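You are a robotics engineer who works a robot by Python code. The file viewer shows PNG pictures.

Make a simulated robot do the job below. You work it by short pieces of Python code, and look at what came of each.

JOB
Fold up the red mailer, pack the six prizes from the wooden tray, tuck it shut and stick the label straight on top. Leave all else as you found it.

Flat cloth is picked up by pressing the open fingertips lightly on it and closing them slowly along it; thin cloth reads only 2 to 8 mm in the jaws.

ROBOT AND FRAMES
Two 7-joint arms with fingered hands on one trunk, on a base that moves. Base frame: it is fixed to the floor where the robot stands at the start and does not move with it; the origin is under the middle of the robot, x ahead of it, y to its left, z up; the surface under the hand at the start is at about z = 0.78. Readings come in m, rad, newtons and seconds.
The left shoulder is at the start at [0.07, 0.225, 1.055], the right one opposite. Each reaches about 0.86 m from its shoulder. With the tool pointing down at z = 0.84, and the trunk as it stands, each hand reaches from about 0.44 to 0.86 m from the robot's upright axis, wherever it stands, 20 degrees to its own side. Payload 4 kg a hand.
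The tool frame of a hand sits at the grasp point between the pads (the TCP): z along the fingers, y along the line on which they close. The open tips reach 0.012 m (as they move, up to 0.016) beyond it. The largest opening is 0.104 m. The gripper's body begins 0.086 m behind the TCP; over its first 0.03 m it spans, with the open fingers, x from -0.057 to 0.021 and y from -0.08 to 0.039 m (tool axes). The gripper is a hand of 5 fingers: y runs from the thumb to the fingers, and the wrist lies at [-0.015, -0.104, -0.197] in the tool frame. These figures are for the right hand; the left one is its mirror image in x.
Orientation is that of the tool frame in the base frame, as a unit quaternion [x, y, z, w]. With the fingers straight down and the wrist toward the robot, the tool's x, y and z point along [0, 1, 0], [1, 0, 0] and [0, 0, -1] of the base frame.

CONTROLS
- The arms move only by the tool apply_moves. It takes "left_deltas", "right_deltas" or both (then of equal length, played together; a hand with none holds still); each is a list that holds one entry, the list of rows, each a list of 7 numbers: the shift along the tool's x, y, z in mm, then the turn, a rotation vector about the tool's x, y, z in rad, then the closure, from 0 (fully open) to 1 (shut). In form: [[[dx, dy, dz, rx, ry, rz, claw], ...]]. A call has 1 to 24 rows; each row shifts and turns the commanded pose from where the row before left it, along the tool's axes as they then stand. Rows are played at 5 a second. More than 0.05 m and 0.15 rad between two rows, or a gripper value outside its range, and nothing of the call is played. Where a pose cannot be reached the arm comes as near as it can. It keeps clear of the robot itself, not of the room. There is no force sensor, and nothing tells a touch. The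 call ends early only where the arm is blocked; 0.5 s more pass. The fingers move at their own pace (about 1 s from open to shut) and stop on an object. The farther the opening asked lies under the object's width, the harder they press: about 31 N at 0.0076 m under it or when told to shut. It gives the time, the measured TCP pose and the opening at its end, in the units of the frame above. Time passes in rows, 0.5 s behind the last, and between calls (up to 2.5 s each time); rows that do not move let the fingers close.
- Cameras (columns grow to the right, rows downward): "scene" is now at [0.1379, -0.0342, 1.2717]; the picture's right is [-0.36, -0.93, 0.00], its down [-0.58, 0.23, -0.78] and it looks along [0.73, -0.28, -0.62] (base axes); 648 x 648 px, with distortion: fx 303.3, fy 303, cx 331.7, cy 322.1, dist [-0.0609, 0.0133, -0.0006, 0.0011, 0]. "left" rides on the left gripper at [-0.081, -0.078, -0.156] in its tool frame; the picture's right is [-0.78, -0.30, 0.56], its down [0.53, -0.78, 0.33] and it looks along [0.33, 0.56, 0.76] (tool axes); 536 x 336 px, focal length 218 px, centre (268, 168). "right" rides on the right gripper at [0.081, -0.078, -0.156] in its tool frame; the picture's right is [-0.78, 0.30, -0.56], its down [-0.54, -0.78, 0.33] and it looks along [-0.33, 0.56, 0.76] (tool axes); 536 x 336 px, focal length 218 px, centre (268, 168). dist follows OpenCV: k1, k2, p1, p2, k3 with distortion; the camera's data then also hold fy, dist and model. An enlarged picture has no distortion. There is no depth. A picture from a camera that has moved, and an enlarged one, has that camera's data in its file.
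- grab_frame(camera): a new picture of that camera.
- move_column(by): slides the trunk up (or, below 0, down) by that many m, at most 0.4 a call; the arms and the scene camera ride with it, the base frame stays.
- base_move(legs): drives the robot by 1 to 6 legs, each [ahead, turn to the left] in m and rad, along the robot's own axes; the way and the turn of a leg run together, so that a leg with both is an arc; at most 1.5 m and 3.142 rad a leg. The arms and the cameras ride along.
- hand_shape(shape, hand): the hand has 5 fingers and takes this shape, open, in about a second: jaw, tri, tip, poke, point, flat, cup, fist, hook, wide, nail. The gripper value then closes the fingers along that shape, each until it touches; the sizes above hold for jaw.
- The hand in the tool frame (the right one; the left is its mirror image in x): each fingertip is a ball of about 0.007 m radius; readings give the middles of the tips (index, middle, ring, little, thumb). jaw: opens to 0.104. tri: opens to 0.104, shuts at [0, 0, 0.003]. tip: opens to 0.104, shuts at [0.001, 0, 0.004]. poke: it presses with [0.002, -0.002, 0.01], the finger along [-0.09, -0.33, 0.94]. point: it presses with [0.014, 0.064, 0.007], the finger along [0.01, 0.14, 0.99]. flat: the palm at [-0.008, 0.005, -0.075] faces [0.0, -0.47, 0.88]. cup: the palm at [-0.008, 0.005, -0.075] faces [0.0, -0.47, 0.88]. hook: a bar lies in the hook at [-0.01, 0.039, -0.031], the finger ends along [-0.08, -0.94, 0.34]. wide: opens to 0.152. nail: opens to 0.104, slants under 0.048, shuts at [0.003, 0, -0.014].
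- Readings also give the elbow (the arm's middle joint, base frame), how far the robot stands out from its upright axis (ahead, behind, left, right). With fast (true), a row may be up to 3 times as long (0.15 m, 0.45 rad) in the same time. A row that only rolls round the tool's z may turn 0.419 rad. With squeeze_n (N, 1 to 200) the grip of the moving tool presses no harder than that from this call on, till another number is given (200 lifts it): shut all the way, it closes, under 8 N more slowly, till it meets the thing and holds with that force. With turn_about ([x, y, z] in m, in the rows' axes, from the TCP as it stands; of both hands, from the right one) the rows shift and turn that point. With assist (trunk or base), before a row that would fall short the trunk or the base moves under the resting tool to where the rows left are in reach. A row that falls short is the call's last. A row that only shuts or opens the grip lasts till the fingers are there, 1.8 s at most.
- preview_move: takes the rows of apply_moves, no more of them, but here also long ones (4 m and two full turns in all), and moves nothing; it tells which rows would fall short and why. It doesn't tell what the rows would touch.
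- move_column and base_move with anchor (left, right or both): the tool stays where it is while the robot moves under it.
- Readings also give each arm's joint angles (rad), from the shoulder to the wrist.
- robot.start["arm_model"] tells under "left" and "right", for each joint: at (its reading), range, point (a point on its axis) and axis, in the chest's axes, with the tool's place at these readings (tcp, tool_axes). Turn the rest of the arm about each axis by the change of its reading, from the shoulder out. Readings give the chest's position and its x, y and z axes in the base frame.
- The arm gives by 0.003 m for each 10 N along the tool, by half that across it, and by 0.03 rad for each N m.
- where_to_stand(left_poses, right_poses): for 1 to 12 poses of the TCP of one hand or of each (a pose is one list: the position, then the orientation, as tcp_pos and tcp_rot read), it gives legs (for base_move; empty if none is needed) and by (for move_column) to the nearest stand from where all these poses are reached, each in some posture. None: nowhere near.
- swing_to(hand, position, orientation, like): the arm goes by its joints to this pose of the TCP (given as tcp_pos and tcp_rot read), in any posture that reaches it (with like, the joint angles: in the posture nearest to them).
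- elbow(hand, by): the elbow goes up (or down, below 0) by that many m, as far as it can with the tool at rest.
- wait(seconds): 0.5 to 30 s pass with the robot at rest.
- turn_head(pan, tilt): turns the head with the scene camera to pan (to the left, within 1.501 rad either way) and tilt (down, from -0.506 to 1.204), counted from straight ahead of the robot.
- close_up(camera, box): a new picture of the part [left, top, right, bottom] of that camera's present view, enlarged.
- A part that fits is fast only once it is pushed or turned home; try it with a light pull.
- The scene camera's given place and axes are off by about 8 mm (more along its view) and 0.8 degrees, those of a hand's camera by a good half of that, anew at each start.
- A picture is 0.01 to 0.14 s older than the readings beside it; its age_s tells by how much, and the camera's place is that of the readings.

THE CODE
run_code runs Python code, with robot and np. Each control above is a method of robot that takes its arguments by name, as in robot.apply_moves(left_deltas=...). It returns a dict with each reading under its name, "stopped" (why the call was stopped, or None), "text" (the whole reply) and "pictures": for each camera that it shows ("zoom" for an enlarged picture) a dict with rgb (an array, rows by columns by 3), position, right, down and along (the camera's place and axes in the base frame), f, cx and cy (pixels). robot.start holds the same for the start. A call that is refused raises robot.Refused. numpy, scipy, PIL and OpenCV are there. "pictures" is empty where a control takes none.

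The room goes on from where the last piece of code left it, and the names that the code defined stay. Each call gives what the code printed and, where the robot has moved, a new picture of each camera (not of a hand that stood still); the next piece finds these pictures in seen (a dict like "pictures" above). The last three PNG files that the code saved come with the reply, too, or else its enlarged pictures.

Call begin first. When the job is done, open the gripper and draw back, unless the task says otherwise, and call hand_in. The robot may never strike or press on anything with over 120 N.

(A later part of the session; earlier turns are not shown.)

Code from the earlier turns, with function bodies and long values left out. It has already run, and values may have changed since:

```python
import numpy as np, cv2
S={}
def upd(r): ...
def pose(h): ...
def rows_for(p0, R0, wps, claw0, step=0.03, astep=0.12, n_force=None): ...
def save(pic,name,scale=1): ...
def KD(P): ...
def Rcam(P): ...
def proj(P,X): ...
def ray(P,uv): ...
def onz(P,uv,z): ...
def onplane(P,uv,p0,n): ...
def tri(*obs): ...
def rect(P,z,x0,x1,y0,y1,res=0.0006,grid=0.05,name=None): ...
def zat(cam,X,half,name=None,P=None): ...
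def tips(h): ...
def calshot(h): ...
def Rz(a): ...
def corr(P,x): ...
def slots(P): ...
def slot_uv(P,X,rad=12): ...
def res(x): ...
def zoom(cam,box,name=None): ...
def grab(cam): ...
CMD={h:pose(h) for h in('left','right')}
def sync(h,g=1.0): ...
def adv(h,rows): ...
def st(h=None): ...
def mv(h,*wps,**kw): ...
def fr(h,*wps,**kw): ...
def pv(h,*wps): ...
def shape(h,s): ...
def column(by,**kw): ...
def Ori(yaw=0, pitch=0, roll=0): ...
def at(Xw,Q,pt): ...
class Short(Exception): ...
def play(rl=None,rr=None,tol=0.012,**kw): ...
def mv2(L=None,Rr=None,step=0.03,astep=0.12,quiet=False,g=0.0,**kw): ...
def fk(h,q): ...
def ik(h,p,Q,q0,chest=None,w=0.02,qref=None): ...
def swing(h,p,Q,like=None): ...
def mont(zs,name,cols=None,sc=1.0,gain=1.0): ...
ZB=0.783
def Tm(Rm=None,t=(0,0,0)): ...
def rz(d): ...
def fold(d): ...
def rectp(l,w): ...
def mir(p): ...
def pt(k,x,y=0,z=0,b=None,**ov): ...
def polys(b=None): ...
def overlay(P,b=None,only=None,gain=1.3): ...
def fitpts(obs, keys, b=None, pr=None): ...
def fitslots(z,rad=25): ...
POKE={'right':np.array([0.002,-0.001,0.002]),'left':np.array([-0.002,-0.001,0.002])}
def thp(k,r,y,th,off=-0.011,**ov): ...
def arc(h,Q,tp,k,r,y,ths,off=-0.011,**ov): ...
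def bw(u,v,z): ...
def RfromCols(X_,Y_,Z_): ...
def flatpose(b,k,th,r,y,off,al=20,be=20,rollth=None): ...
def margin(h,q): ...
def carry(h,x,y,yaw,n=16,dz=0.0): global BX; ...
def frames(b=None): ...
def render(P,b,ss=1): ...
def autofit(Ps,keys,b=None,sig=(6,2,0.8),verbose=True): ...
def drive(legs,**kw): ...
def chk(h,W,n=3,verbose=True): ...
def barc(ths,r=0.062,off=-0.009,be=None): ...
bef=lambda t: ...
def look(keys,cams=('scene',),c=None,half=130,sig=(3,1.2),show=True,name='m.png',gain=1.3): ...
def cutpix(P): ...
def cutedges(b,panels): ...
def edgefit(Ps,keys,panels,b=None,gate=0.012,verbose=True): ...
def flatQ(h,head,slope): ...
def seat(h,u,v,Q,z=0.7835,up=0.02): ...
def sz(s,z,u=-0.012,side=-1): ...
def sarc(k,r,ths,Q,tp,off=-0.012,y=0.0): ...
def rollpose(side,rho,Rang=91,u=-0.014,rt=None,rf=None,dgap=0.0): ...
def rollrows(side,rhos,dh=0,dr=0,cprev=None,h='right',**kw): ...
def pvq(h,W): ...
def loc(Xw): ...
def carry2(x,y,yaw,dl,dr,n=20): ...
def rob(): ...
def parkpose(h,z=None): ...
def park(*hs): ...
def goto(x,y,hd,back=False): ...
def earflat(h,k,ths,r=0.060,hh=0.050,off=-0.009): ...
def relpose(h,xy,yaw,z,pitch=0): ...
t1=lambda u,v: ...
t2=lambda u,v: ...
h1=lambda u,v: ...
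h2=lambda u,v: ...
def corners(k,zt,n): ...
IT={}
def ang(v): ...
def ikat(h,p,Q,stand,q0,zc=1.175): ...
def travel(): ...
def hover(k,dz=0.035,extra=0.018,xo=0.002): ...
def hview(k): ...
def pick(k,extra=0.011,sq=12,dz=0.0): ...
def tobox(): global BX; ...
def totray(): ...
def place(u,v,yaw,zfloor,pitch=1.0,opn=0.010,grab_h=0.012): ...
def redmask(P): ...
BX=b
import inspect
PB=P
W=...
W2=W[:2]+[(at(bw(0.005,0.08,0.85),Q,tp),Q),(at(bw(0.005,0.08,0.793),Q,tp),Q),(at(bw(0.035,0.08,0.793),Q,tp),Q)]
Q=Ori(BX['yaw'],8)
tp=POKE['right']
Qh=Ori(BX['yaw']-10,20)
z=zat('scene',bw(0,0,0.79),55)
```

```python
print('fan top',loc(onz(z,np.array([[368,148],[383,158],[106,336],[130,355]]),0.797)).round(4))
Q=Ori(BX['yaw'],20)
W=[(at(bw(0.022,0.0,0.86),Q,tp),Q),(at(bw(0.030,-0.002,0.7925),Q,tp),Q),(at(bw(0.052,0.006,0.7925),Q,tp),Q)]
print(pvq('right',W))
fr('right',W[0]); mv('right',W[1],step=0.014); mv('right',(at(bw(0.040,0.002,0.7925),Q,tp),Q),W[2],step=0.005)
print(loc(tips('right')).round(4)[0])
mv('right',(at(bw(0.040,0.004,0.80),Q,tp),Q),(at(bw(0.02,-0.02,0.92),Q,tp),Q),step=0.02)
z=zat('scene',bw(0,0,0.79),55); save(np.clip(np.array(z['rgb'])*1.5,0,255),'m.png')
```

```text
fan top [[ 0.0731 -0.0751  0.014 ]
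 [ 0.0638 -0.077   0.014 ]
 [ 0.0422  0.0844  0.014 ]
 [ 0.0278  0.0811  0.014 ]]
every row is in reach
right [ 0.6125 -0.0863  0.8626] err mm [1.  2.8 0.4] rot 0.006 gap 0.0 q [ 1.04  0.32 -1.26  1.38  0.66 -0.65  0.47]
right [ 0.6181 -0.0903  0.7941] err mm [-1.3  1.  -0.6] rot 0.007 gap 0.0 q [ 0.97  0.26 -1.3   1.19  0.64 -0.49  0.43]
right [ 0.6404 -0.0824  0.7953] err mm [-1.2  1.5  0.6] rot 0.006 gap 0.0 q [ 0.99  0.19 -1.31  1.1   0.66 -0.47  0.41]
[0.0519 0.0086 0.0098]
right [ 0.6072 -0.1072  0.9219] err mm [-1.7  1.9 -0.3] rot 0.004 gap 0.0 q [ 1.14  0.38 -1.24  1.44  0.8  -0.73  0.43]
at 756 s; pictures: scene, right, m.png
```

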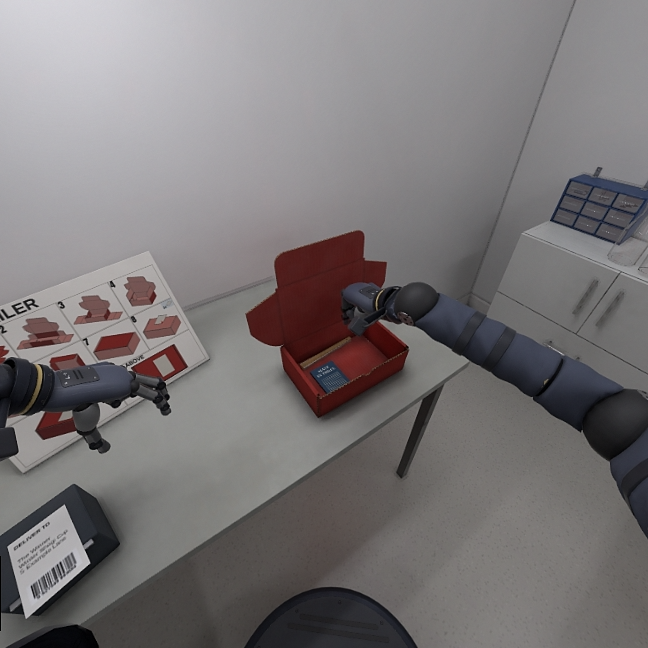

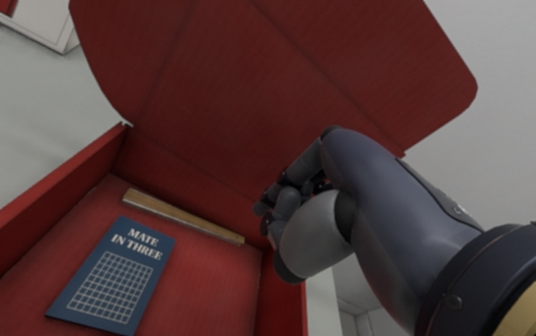

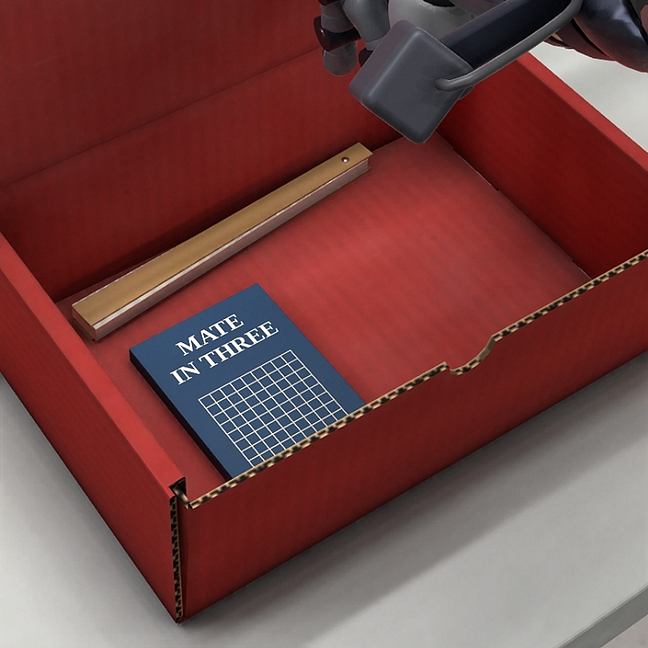

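```python
print('book top rear',loc(onz(z,np.array([[257,283],[129,349]]),0.792)).round(4))
pk=relpose('right',(0.45,-0.33),0,1.25,55)
W=[(at(bw(-0.06,-0.12,1.05),Qh,tp),Qh),pk]
print(pvq('right',W)); fr('right',*W)
totray(); hover('set',extra=0.016)
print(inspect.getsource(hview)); hview('set')
```

```text
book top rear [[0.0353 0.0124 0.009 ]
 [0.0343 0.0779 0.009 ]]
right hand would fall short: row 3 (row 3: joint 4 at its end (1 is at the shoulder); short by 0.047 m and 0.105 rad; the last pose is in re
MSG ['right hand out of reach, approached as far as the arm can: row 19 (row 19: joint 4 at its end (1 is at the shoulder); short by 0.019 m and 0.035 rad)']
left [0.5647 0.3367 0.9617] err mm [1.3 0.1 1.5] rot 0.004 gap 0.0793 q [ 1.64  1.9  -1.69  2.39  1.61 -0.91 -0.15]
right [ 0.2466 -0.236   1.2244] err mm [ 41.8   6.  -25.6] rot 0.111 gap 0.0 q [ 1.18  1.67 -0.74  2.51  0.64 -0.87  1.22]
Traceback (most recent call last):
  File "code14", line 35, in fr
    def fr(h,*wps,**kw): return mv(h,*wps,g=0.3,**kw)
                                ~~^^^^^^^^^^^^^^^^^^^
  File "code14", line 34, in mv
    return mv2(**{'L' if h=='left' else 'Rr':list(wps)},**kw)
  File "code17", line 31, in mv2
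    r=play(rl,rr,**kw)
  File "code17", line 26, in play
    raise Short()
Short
at 761 s; pictures: scene, right
```

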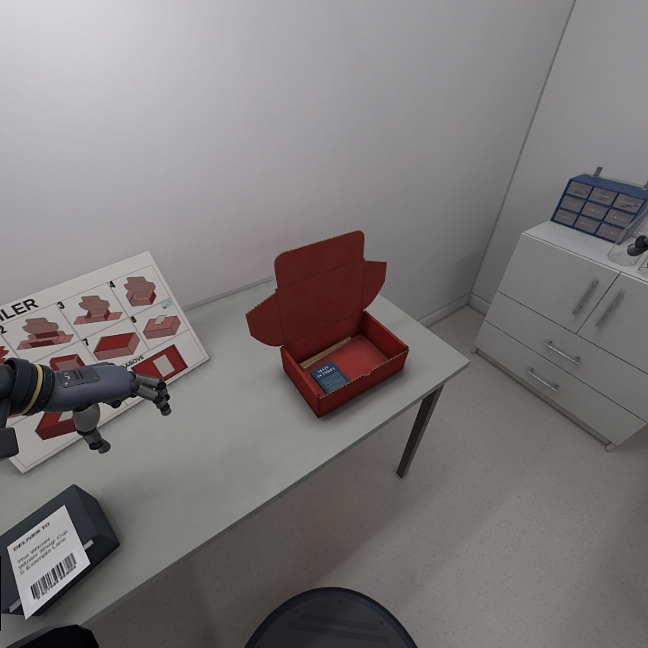

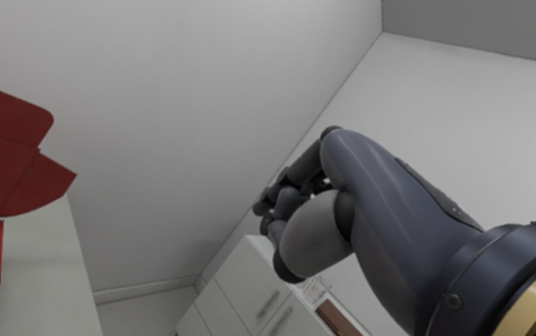

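```python
sync('right'); print(S['right_elbow'])
swing('right',np.array([0.2045,-0.242,1.25]),Ori(np.degrees(rob()[2]),55),like=[1.31,1.96,-0.91,2.4,0.96,-0.31,0.96])
print(S['right_elbow'])
totray(); hover('set',extra=0.016)
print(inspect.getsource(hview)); hview('set')
```

```text
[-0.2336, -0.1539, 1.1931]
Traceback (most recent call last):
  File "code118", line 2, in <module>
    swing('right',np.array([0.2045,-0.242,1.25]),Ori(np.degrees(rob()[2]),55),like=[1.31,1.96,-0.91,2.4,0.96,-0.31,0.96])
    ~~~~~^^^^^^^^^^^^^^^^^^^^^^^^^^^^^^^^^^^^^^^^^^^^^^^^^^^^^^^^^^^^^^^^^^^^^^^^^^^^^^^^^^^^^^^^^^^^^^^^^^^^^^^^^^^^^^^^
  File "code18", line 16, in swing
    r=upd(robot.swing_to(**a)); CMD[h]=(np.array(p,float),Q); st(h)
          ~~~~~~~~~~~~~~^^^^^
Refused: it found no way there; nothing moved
at 761 s; pictures: scene
```

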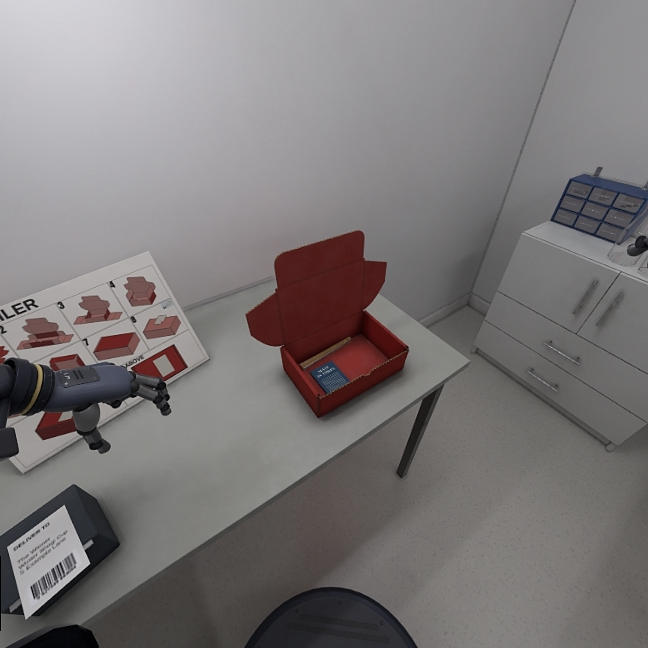

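```python
p,Qr=CMD['right']; W=[(p+Rz(rob()[2]).apply([0.025,-0.02,0.015]),Qr)]
t=pvq('right',W); print(t); assert 'every' in t
fr('right',*W)
totray(); hover('set',extra=0.016)
hview('set')
```

```text
every row is in reach
right [ 0.2497 -0.2696  1.2397] err mm [-2.6 -2.1  0.3] rot 0.0 gap 0.0 q [ 1.18  1.63 -0.72  2.39  0.71 -0.82  1.1 ]
[[0.0, 1.55], [0.28, 0.0], [0.0, -0.97]]
base [0.2816, 0.5107, -0.171] chest [0.2807, 0.5097, 1.1739]
left [0.8347 0.9043 0.8297] err mm [-0.3 -0.5 -1.3] rot 0.004 gap 0.0759 q [ 1.4   1.54 -1.86  1.8   1.04 -0.52  0.63]
at 774 s; pictures: scene, right, left, m.png
```

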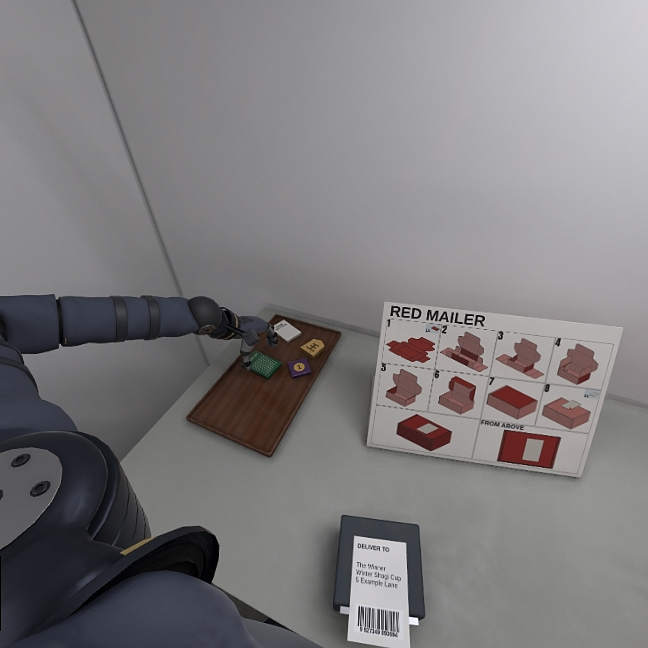

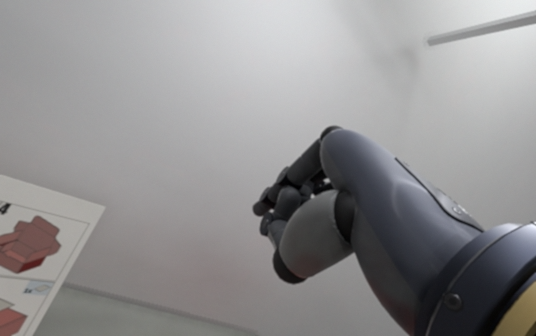

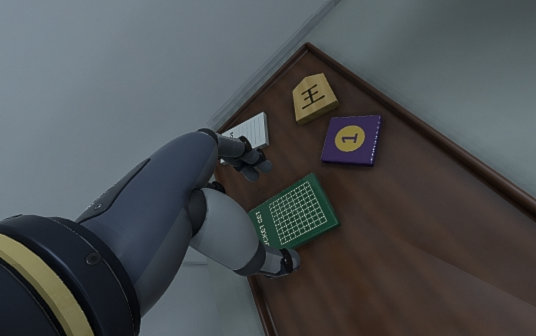

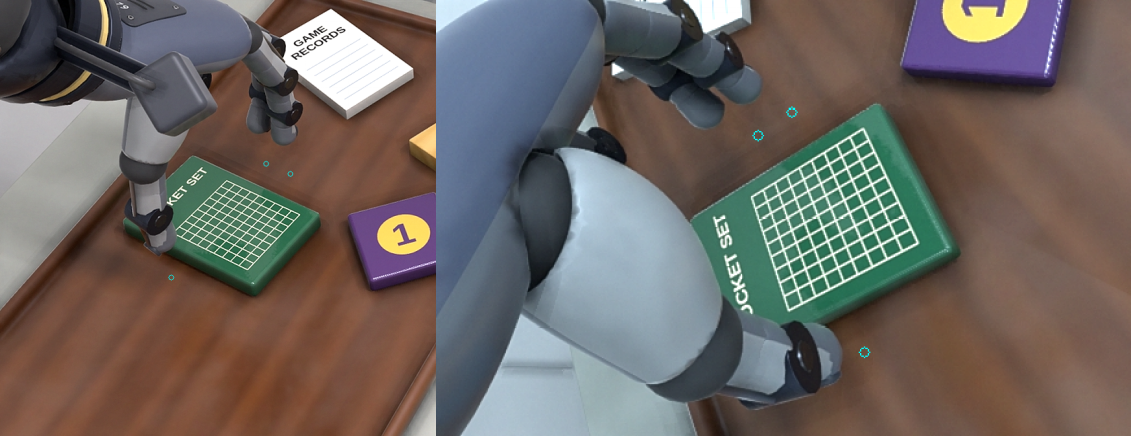

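```python
pick('set',extra=0.016)
```

```text
left [0.835  0.9045 0.7974] err mm [ 0.  -0.3  1.4] rot 0.001 gap 0.0759 q [ 1.32  1.48 -1.89  1.73  0.92 -0.42  0.75]
left [0.8353 0.9042 0.7976] err mm [ 0.3 -0.6  1.6] rot 0.004 gap 0.0558 q [ 1.32  1.48 -1.89  1.73  0.94 -0.43  0.74]
left [0.8346 0.9054 0.8447] err mm [-0.4  0.6 -1.3] rot 0.001 gap 0.0513 q [ 1.39  1.55 -1.82  1.81  1.08 -0.55  0.59]
[[-0.0083, 0.0291, 0.0037], [0.009, 0.0287, 0.0039], [0.0245, -0.0063, -0.0637], [0.0368, -0.0057, -0.0702], [-0.0002, -0.0394, 0.0029]]
at 778 s; pictures: scene, left, m.png
```

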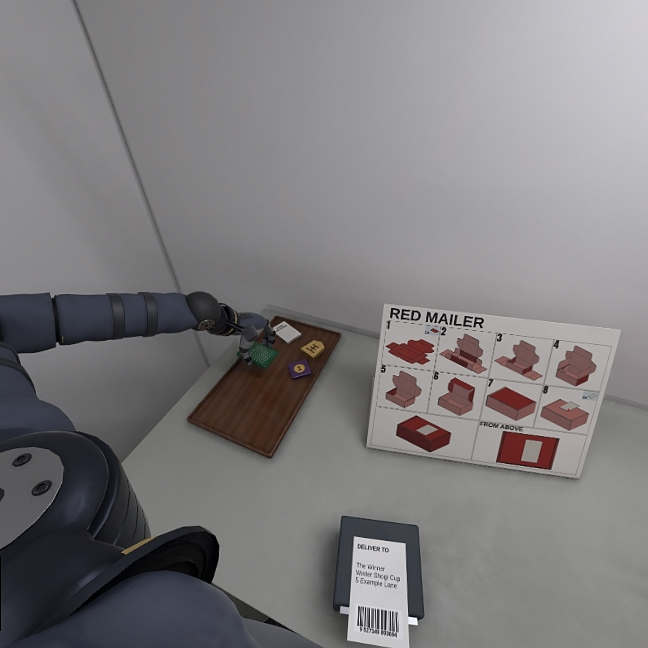

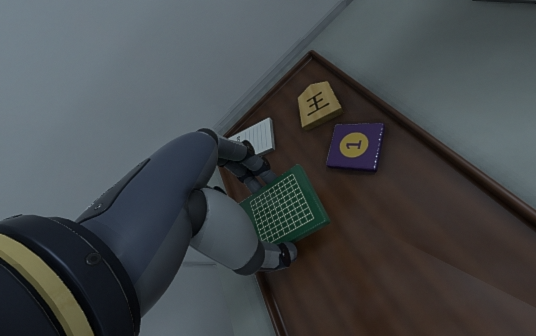

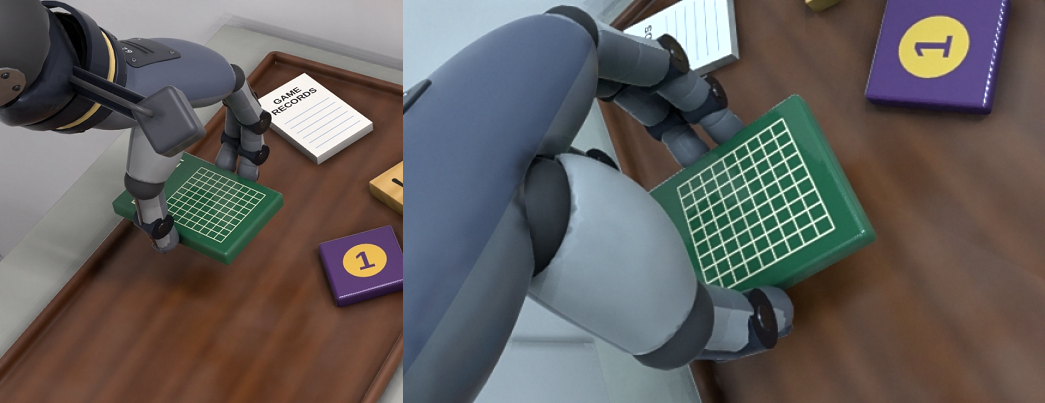

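```python
tobox(); print({k:round(BX[k],4) for k in ('x','y','yaw')})
assert S['left_finger_gap']>0.045
z=place(-0.008,-0.044,-90,ZB)
```

```text
[[0.0, 0.98], [-0.29, 0.0], [0.0, -1.55]]
base [0.0734, 0.2995, -0.771] chest [0.0779, 0.302, 1.1748]
{'x': 0.5892, 'y': -0.0864, 'yaw': -1.5} cost 252
gap 0.0501
{'x': 0.5892, 'y': -0.0864, 'yaw': -1.4913}
left [ 0.5811 -0.1293  0.8141] err mm [ 1.   0.8 -1.4] rot 0.008 gap 0.0499 q [ 1.27  0.37 -1.58  1.12  1.41 -0.69 -0.07]
left [ 0.58   -0.13    0.7959] err mm [-0.1  0.1  0.4] rot 0.008 gap 0.0499 q [ 1.25  0.35 -1.6   1.08  1.44 -0.65 -0.12]
at 804 s; pictures: scene, right, left, m.png
```

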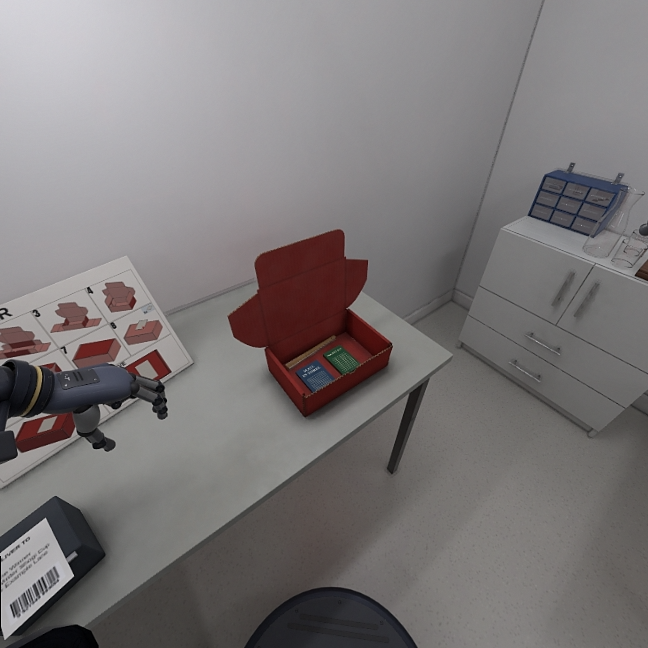

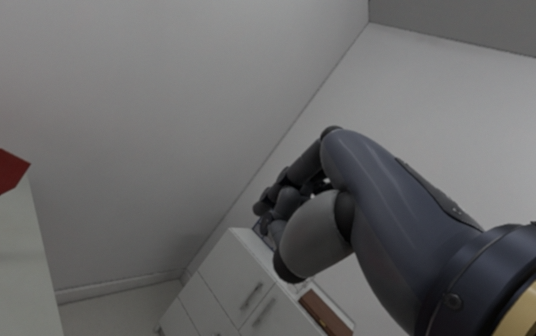

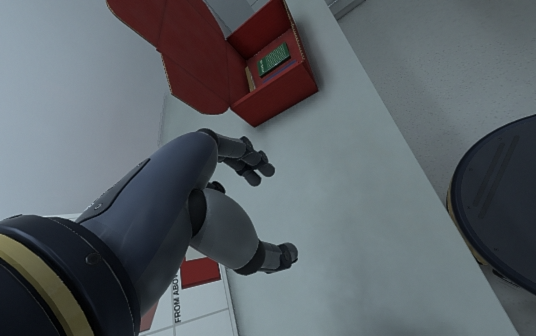

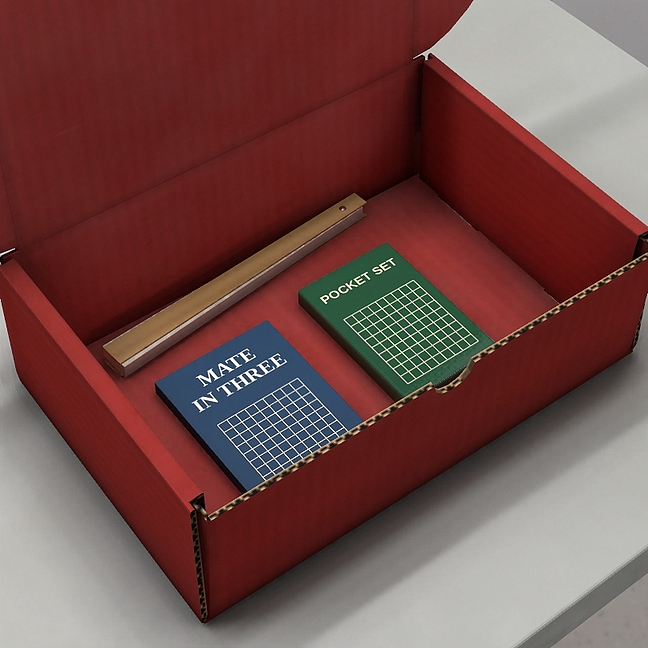

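```python
totray()
P=zat('scene',IT['pad']['c']+[-0.03,-0.04,0],40)
im=rect(P,0.793,0.80,1.06,0.74,1.01,res=0.0004,grid=0.02)
save(np.clip(im*1.4,0,255),'r.png')
hover('pad',extra=0.010); hview('pad')
```

```text
[[0.0, 1.6], [0.28, 0.0], [0.0, -0.97]]
base [0.2722, 0.5139, -0.133] chest [0.2728, 0.5127, 1.1732]
left [0.9775 0.907  0.8286] err mm [ 1.4 -4.1 -2.4] rot 0.004 gap 0.0645 q [ 1.28  1.03 -1.59  0.99  1.9  -0.64 -0.49]
at 817 s; pictures: scene, right, left, r.png, m.png
```

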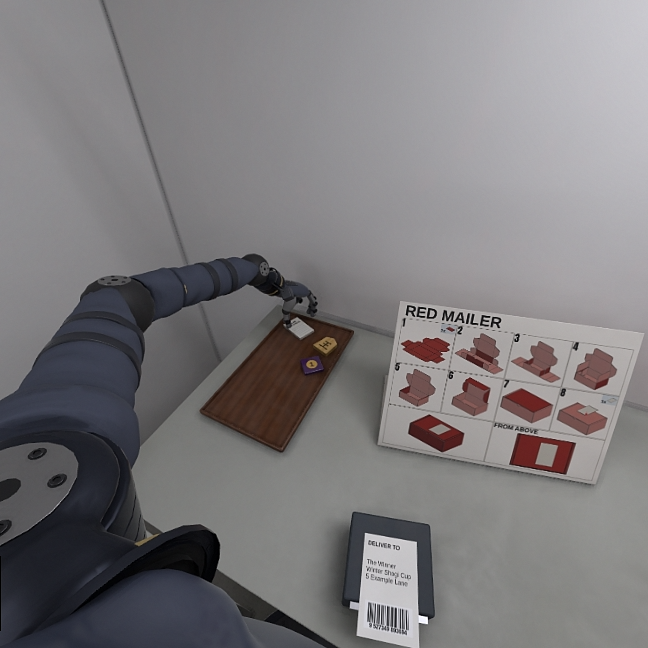

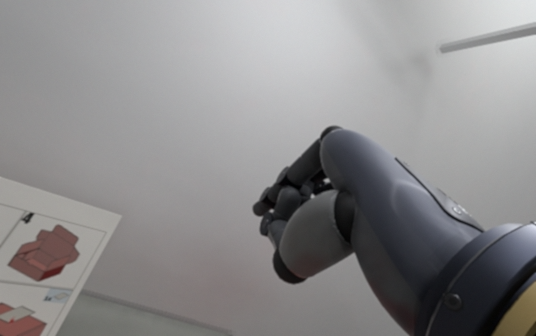

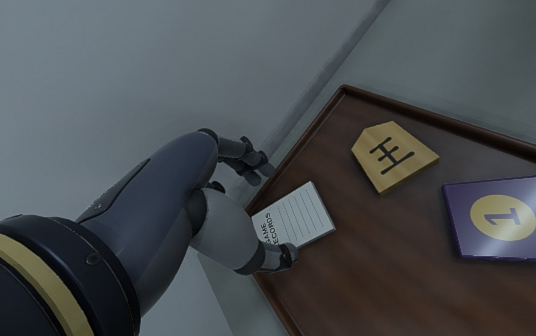

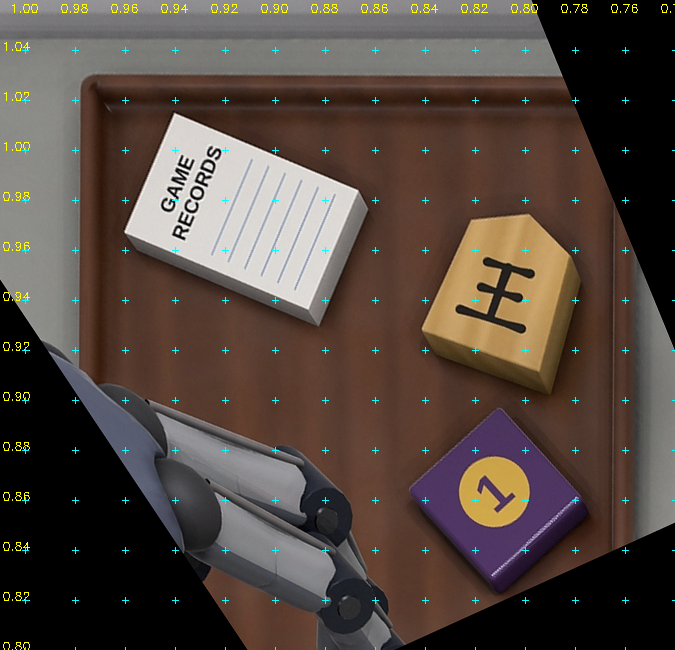

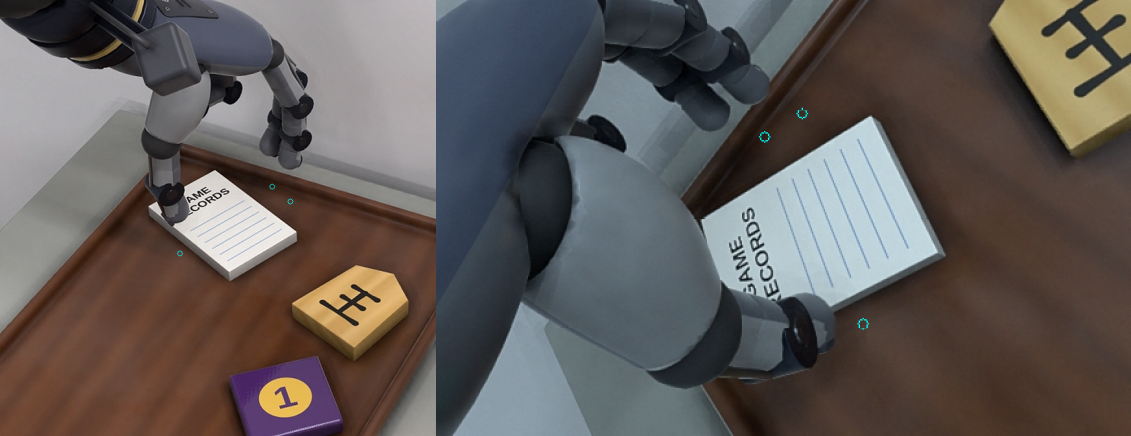

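```python
v=IT['pad']; v['p']=v['p']+v['Q'].apply([-0.013,-0.0015,0]); v['p'][2]=0.796
mv('left',(v['p']+[0,0,0.018],v['Q']),(None,None,None,2),step=0.012)
print(tips('left').round(4)); hview('pad')
```

```text
left [0.9707 0.8988 0.8162] err mm [ 1.  -0.9  2.2] rot 0.004 gap 0.0645 q [ 1.26  1.03 -1.61  1.04  1.87 -0.6  -0.44]
[[1.0029 0.8755 0.8129]
 [1.0104 0.8923 0.8128]
 [0.9736 0.925  0.8703]
 [0.975  0.9363 0.8785]
 [0.9334 0.9139 0.8122]]
at 818 s; pictures: scene, left, m.png
```

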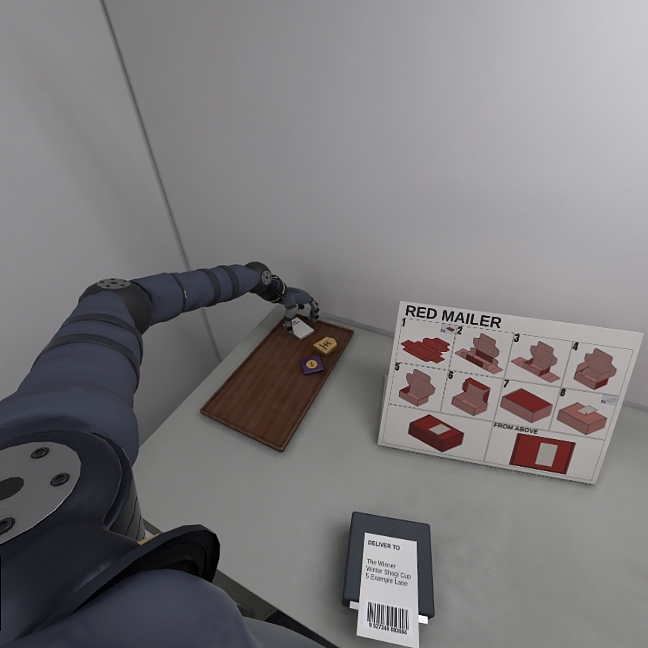

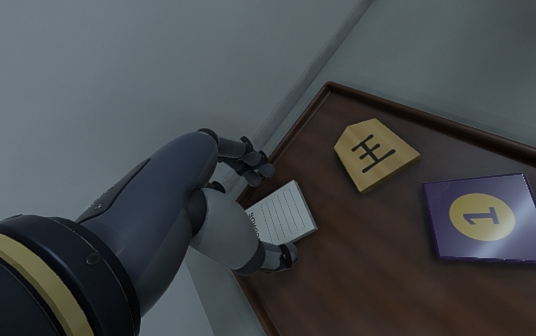

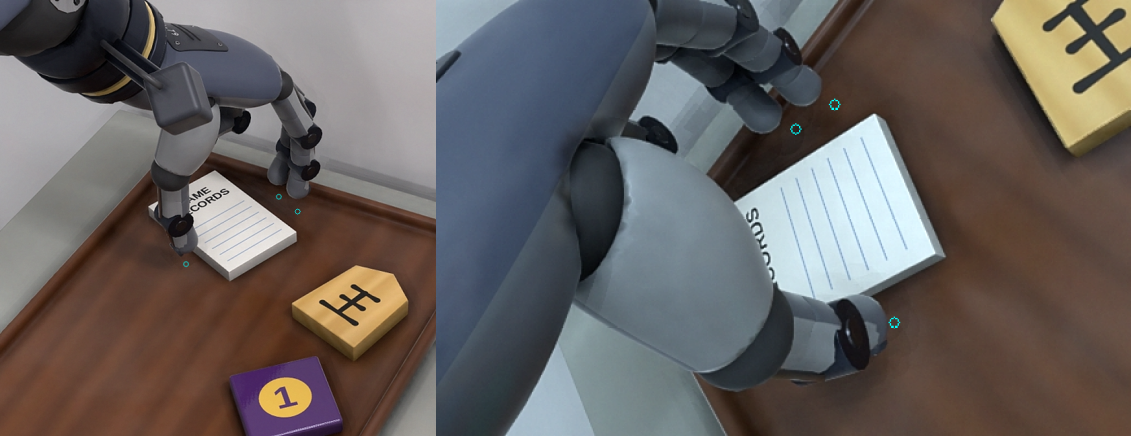

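```python
pick('pad',extra=0.010,dz=-0.0012,sq=10)
```

```text
left [0.968  0.8991 0.797 ] err mm [-1.7 -0.6  2.2] rot 0.004 gap 0.0645 q [ 1.21  1.01 -1.58  1.    1.9  -0.57 -0.48]
left [0.9681 0.8994 0.7966] err mm [-1.6 -0.3  1.8] rot 0.004 gap 0.0452 q [ 1.21  1.01 -1.59  1.    1.89 -0.58 -0.48]
left [0.9682 0.9005 0.8468] err mm [-1.5  0.8  0.8] rot 0.004 gap 0.0432 q [ 1.33  1.08 -1.63  1.1   1.83 -0.64 -0.38]
[[-0.0094, 0.0234, 0.0037], [0.0095, 0.0247, 0.0039], [0.0256, -0.0049, -0.0653], [0.0371, -0.0056, -0.07], [-0.0002, -0.0374, 0.003]]
at 823 s; pictures: scene, left, m.png
```

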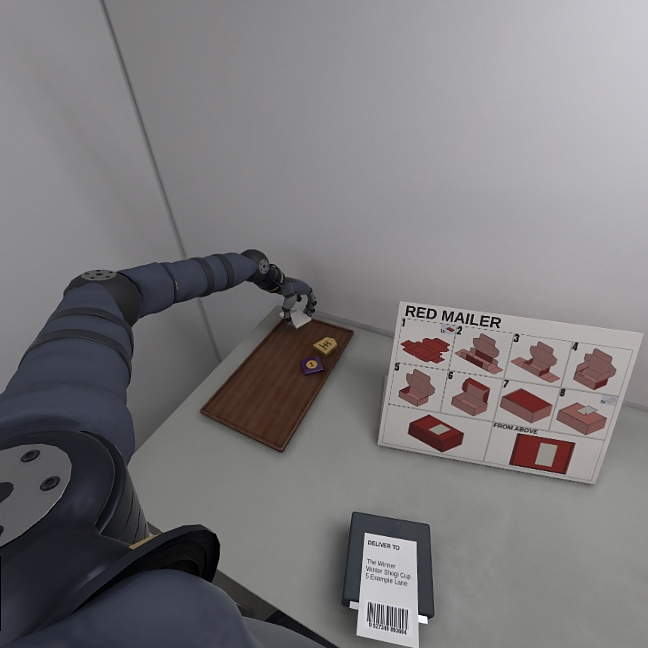

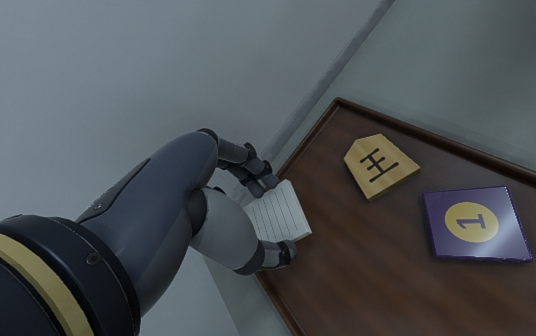

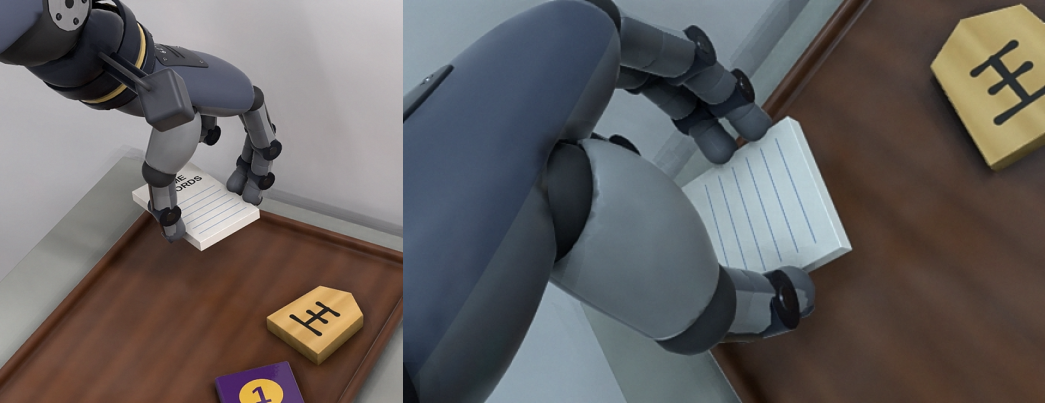

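```python
g0=S['left_finger_gap']; z0=zat('left',pose('left')[0],90)
p,Qc=CMD['left']
mv('left',(p+[-0.06,-0.0,0.0],Qc),(p+[-0.10,0.0,0.01],Qc),step=0.03)
upd(robot.wait(seconds=3)); print(g0,S['left_finger_gap'],S['left_fingertips'])
z1=zat('left',pose('left')[0],90); z2=zat('scene',pose('left')[0],32)
mont([z0,z1,z2],'m.png',sc=1.1,gain=1.5)
```

```text
left [0.8662 0.9008 0.8556] err mm [-3.5  1.1 -0.4] rot 0.007 gap 0.0432 q [ 1.33  1.39 -1.67  1.59  1.57 -0.58 -0.09]
0.0432 0.0432 [[-0.0094, 0.0234, 0.0037], [0.0095, 0.0247, 0.0039], [0.0256, -0.0049, -0.0653], [0.0371, -0.0056, -0.07], [-0.0002, -0.0374, 0.003]]
at 827 s; pictures: scene, left, m.png
```

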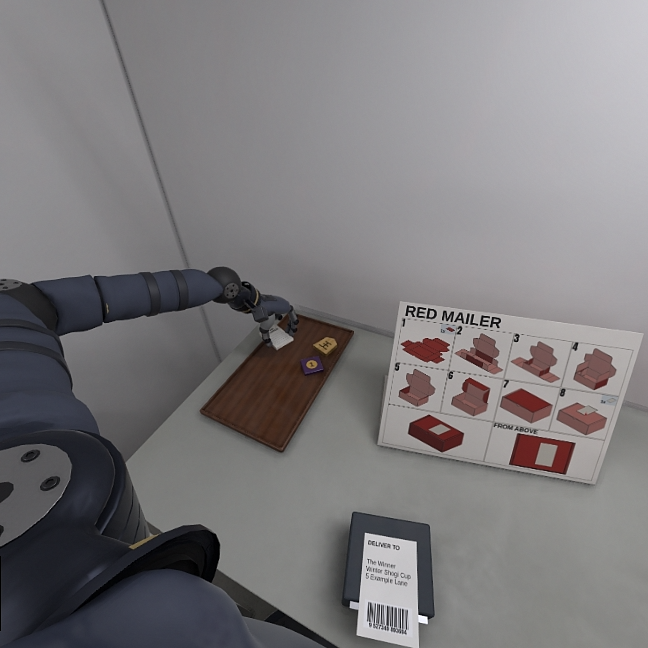

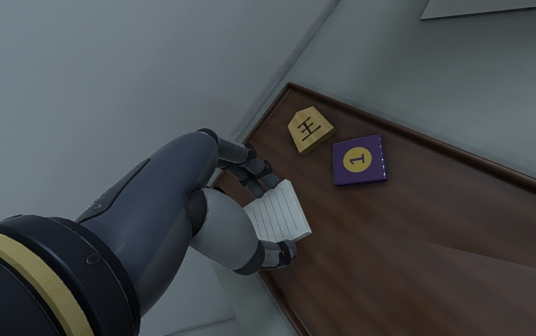

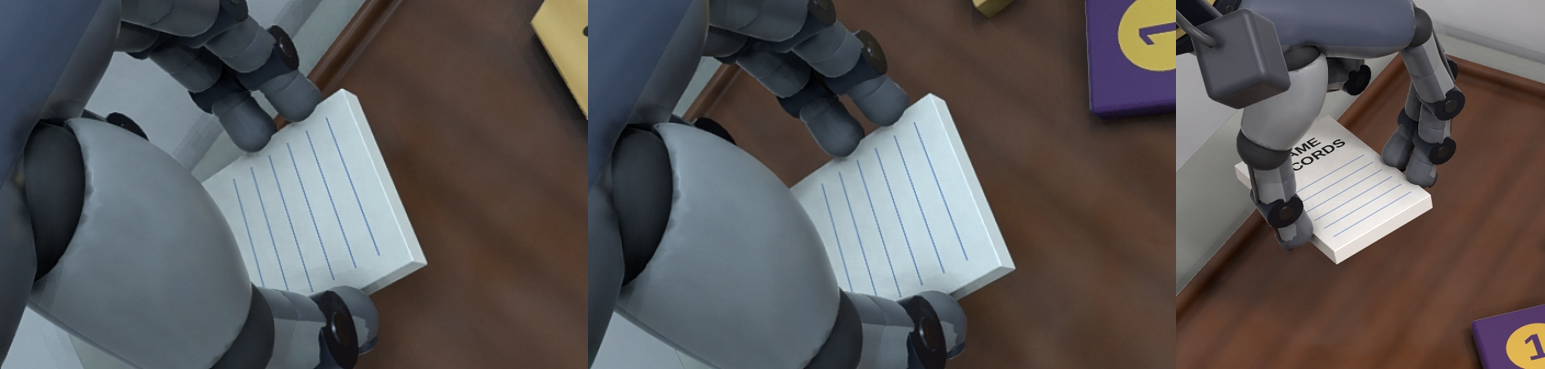

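```python
Qc=CMD['left'][1]; p0=np.array([0.80,0.875,0.7975])
fr('left',(p0+[0,0,0.03],Qc),quiet=True); mv('left',(p0,Qc),step=0.008)
mv('left',(None,None,1-0.068/0.104,1),(None,None,None,3),quiet=True)
mv('left',(p0+[0,0,0.03],Qc),step=0.012,quiet=True)
v=IT['pad']; v['c']=p0+Qc.apply([0.017,-0.003,0]); v['c'][2]=0.793
v['p']=p0+Qc.apply([0.015,-0.003,0]); v['p'][2]=0.796
mv('left',(v['p']+[0,0,0.03],Qc),(None,None,None,2)); hview('pad')
```

```text
left [0.7976 0.8753 0.7981] err mm [-2.4  0.3  0.6] rot 0.003 gap 0.0431 q [ 1.19  1.47 -1.74  1.8   1.2  -0.39  0.27]
left [0.8012 0.8902 0.826 ] err mm [-1.8  0.2 -0. ] rot 0.003 gap 0.0686 q [ 1.22  1.52 -1.69  1.81  1.36 -0.46  0.11]
at 834 s; pictures: scene, left, m.png
```

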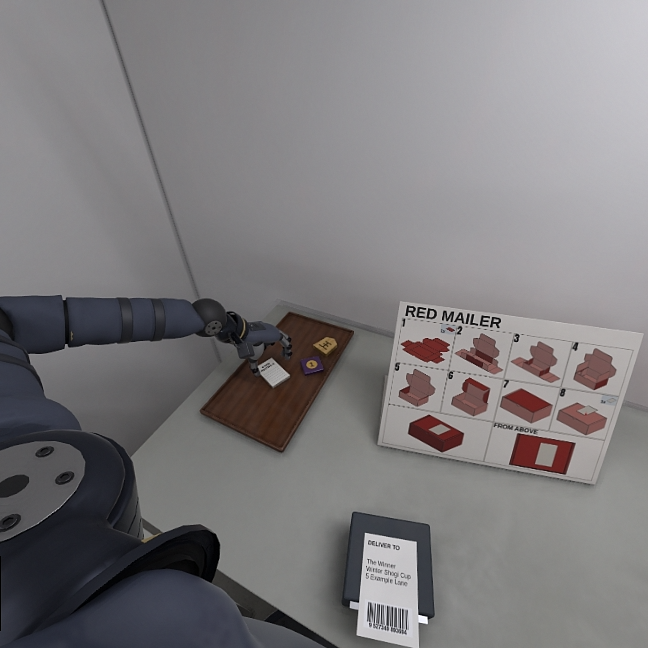

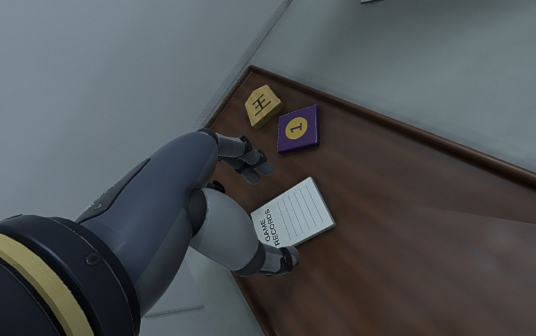

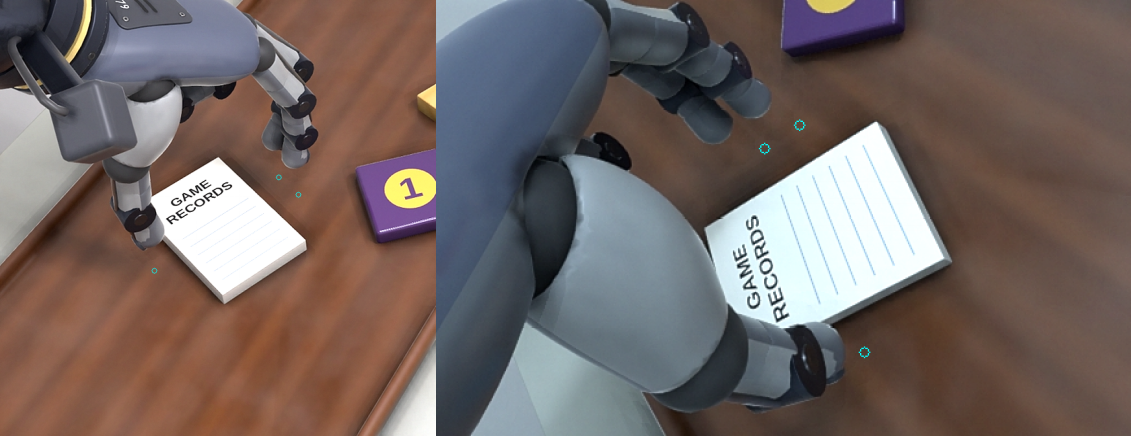

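```python
v['Q']=Ori(v['yaw'],0.0)
pick('pad',extra=0.0155,dz=-0.002,sq=10)
```

```text
left [0.8037 0.889  0.7971] err mm [ 0.7 -1.   3.1] rot 0.007 gap 0.068 q [ 1.21  1.46 -1.76  1.74  1.33 -0.39  0.14]
left [0.8036 0.8883 0.798 ] err mm [ 0.6 -1.7  4. ] rot 0.007 gap 0.0517 q [ 1.21  1.46 -1.76  1.74  1.33 -0.39  0.14]
left [0.8015 0.8912 0.8465] err mm [-1.5  1.2  0.5] rot 0.001 gap 0.0264 q [ 1.27  1.54 -1.68  1.83  1.39 -0.54  0.09]
[[-0.0072, 0.0142, 0.0033], [0.0084, 0.0172, 0.0024], [0.0253, -0.0063, -0.0646], [0.036, -0.0067, -0.0691], [-0.0004, -0.0142, 0.0004]]
at 839 s; pictures: scene, left, m.png
```

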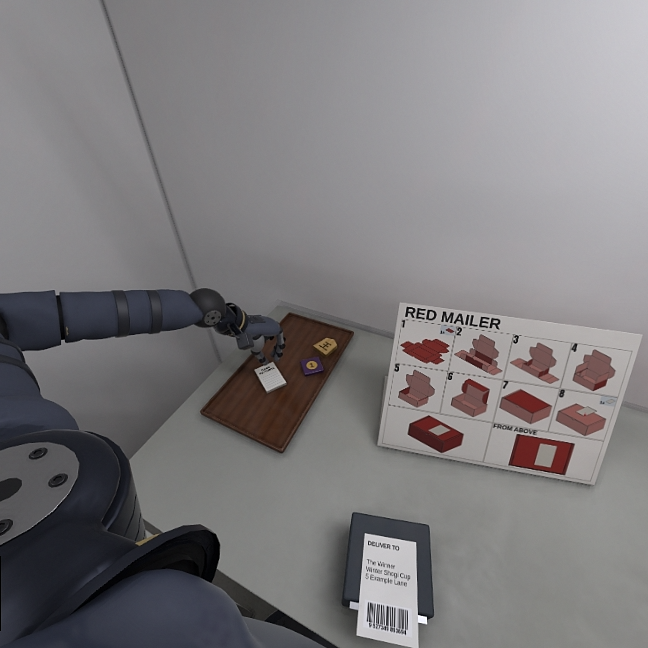

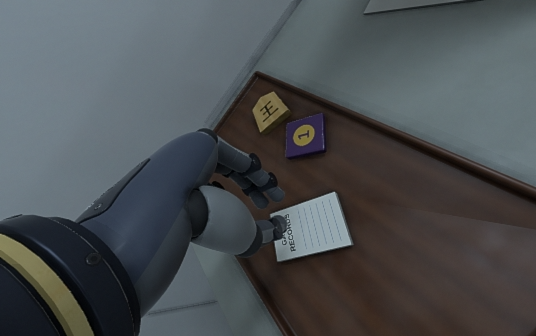

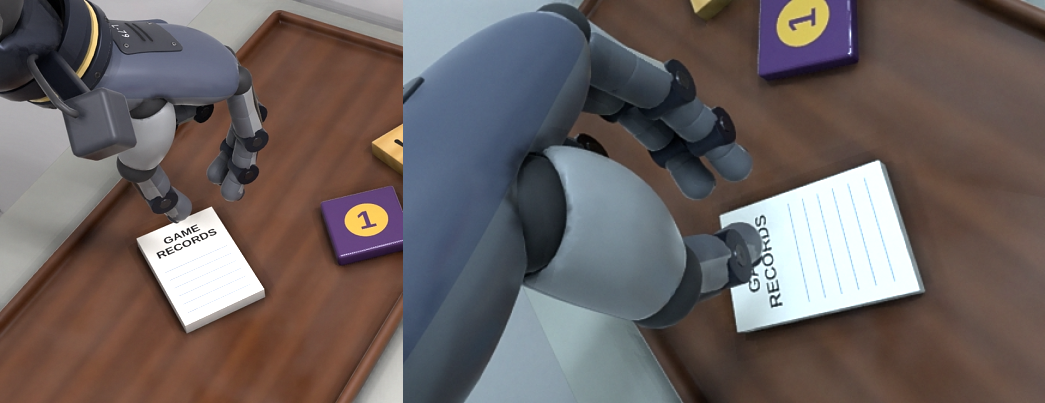

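```python
fr('left',(v['p']+[-0.03,0.06,0.09],v['Q'],1-0.068/0.104),quiet=True)
P=zat('scene',[0.79,0.87,0.79],24); save(np.clip(np.array(P['rgb'])*1.0,0,255),'m.png'); PP=P
```

```text
at 840 s; pictures: scene, left, m.png
```

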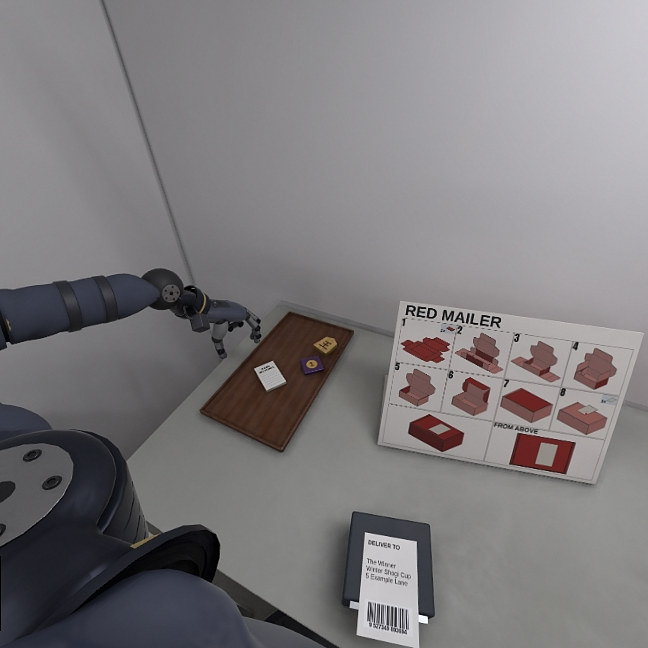

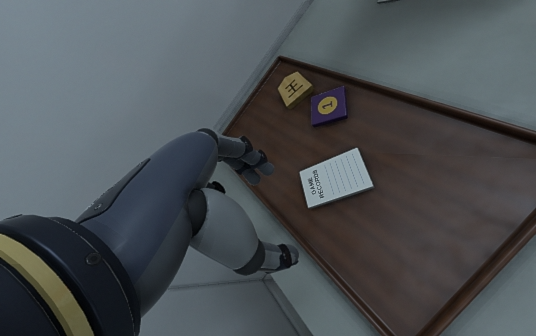

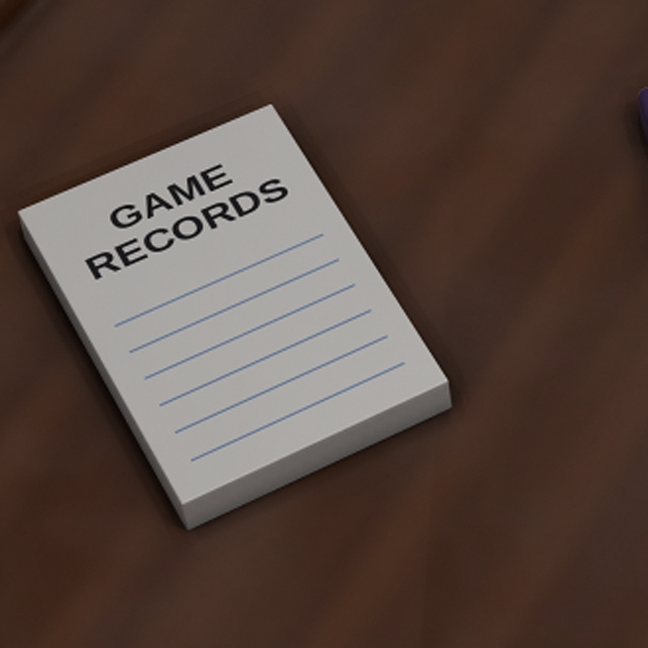

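```python
C=onz(PP,np.array([[19,211],[272,104],[449,380],[183,504]]),0.7935); print(C.round(4))
top=C[3]; 
for dz in (0.007,0.008,0.009): print(dz,proj(PP,top-[0,0,dz]).round(1),proj(PP,C[2]-[0,0,dz]).round(1))
d=(C[1]-C[0]+C[2]-C[3])/2; v['c']=C.mean(0); v['yaw']=np.degrees(np.arctan2(d[1],d[0])); v['w']=np.linalg.norm(d); print(v['c'],v['yaw'],v['w'],np.linalg.norm(C[0]-C[3]))
hover('pad',extra=0.012,xo=0.0); hview('pad')
```

```text
[[0.7884 0.9381 0.7935]
 [0.8313 0.9093 0.7935]
 [0.7873 0.8431 0.7935]
 [0.7441 0.8717 0.7935]]
0.007 [[188.7 528.2]] [[452.9 404.3]]
0.008 [[189.4 531.7]] [[453.4 407.8]]
0.009 [[190.2 535.1]] [[453.9 411.2]]
[0.78778592 0.8905567  0.7935    ] -33.706040311960265 0.05180100157830921 0.07979961032540941
left [0.7878 0.8895 0.8302] err mm [ 0.  -1.1 -0.8] rot 0.005 gap 0.0649 q [ 1.26  1.55 -1.72  1.78  1.72 -0.49 -0.38]
at 842 s; pictures: scene, left, m.png
```

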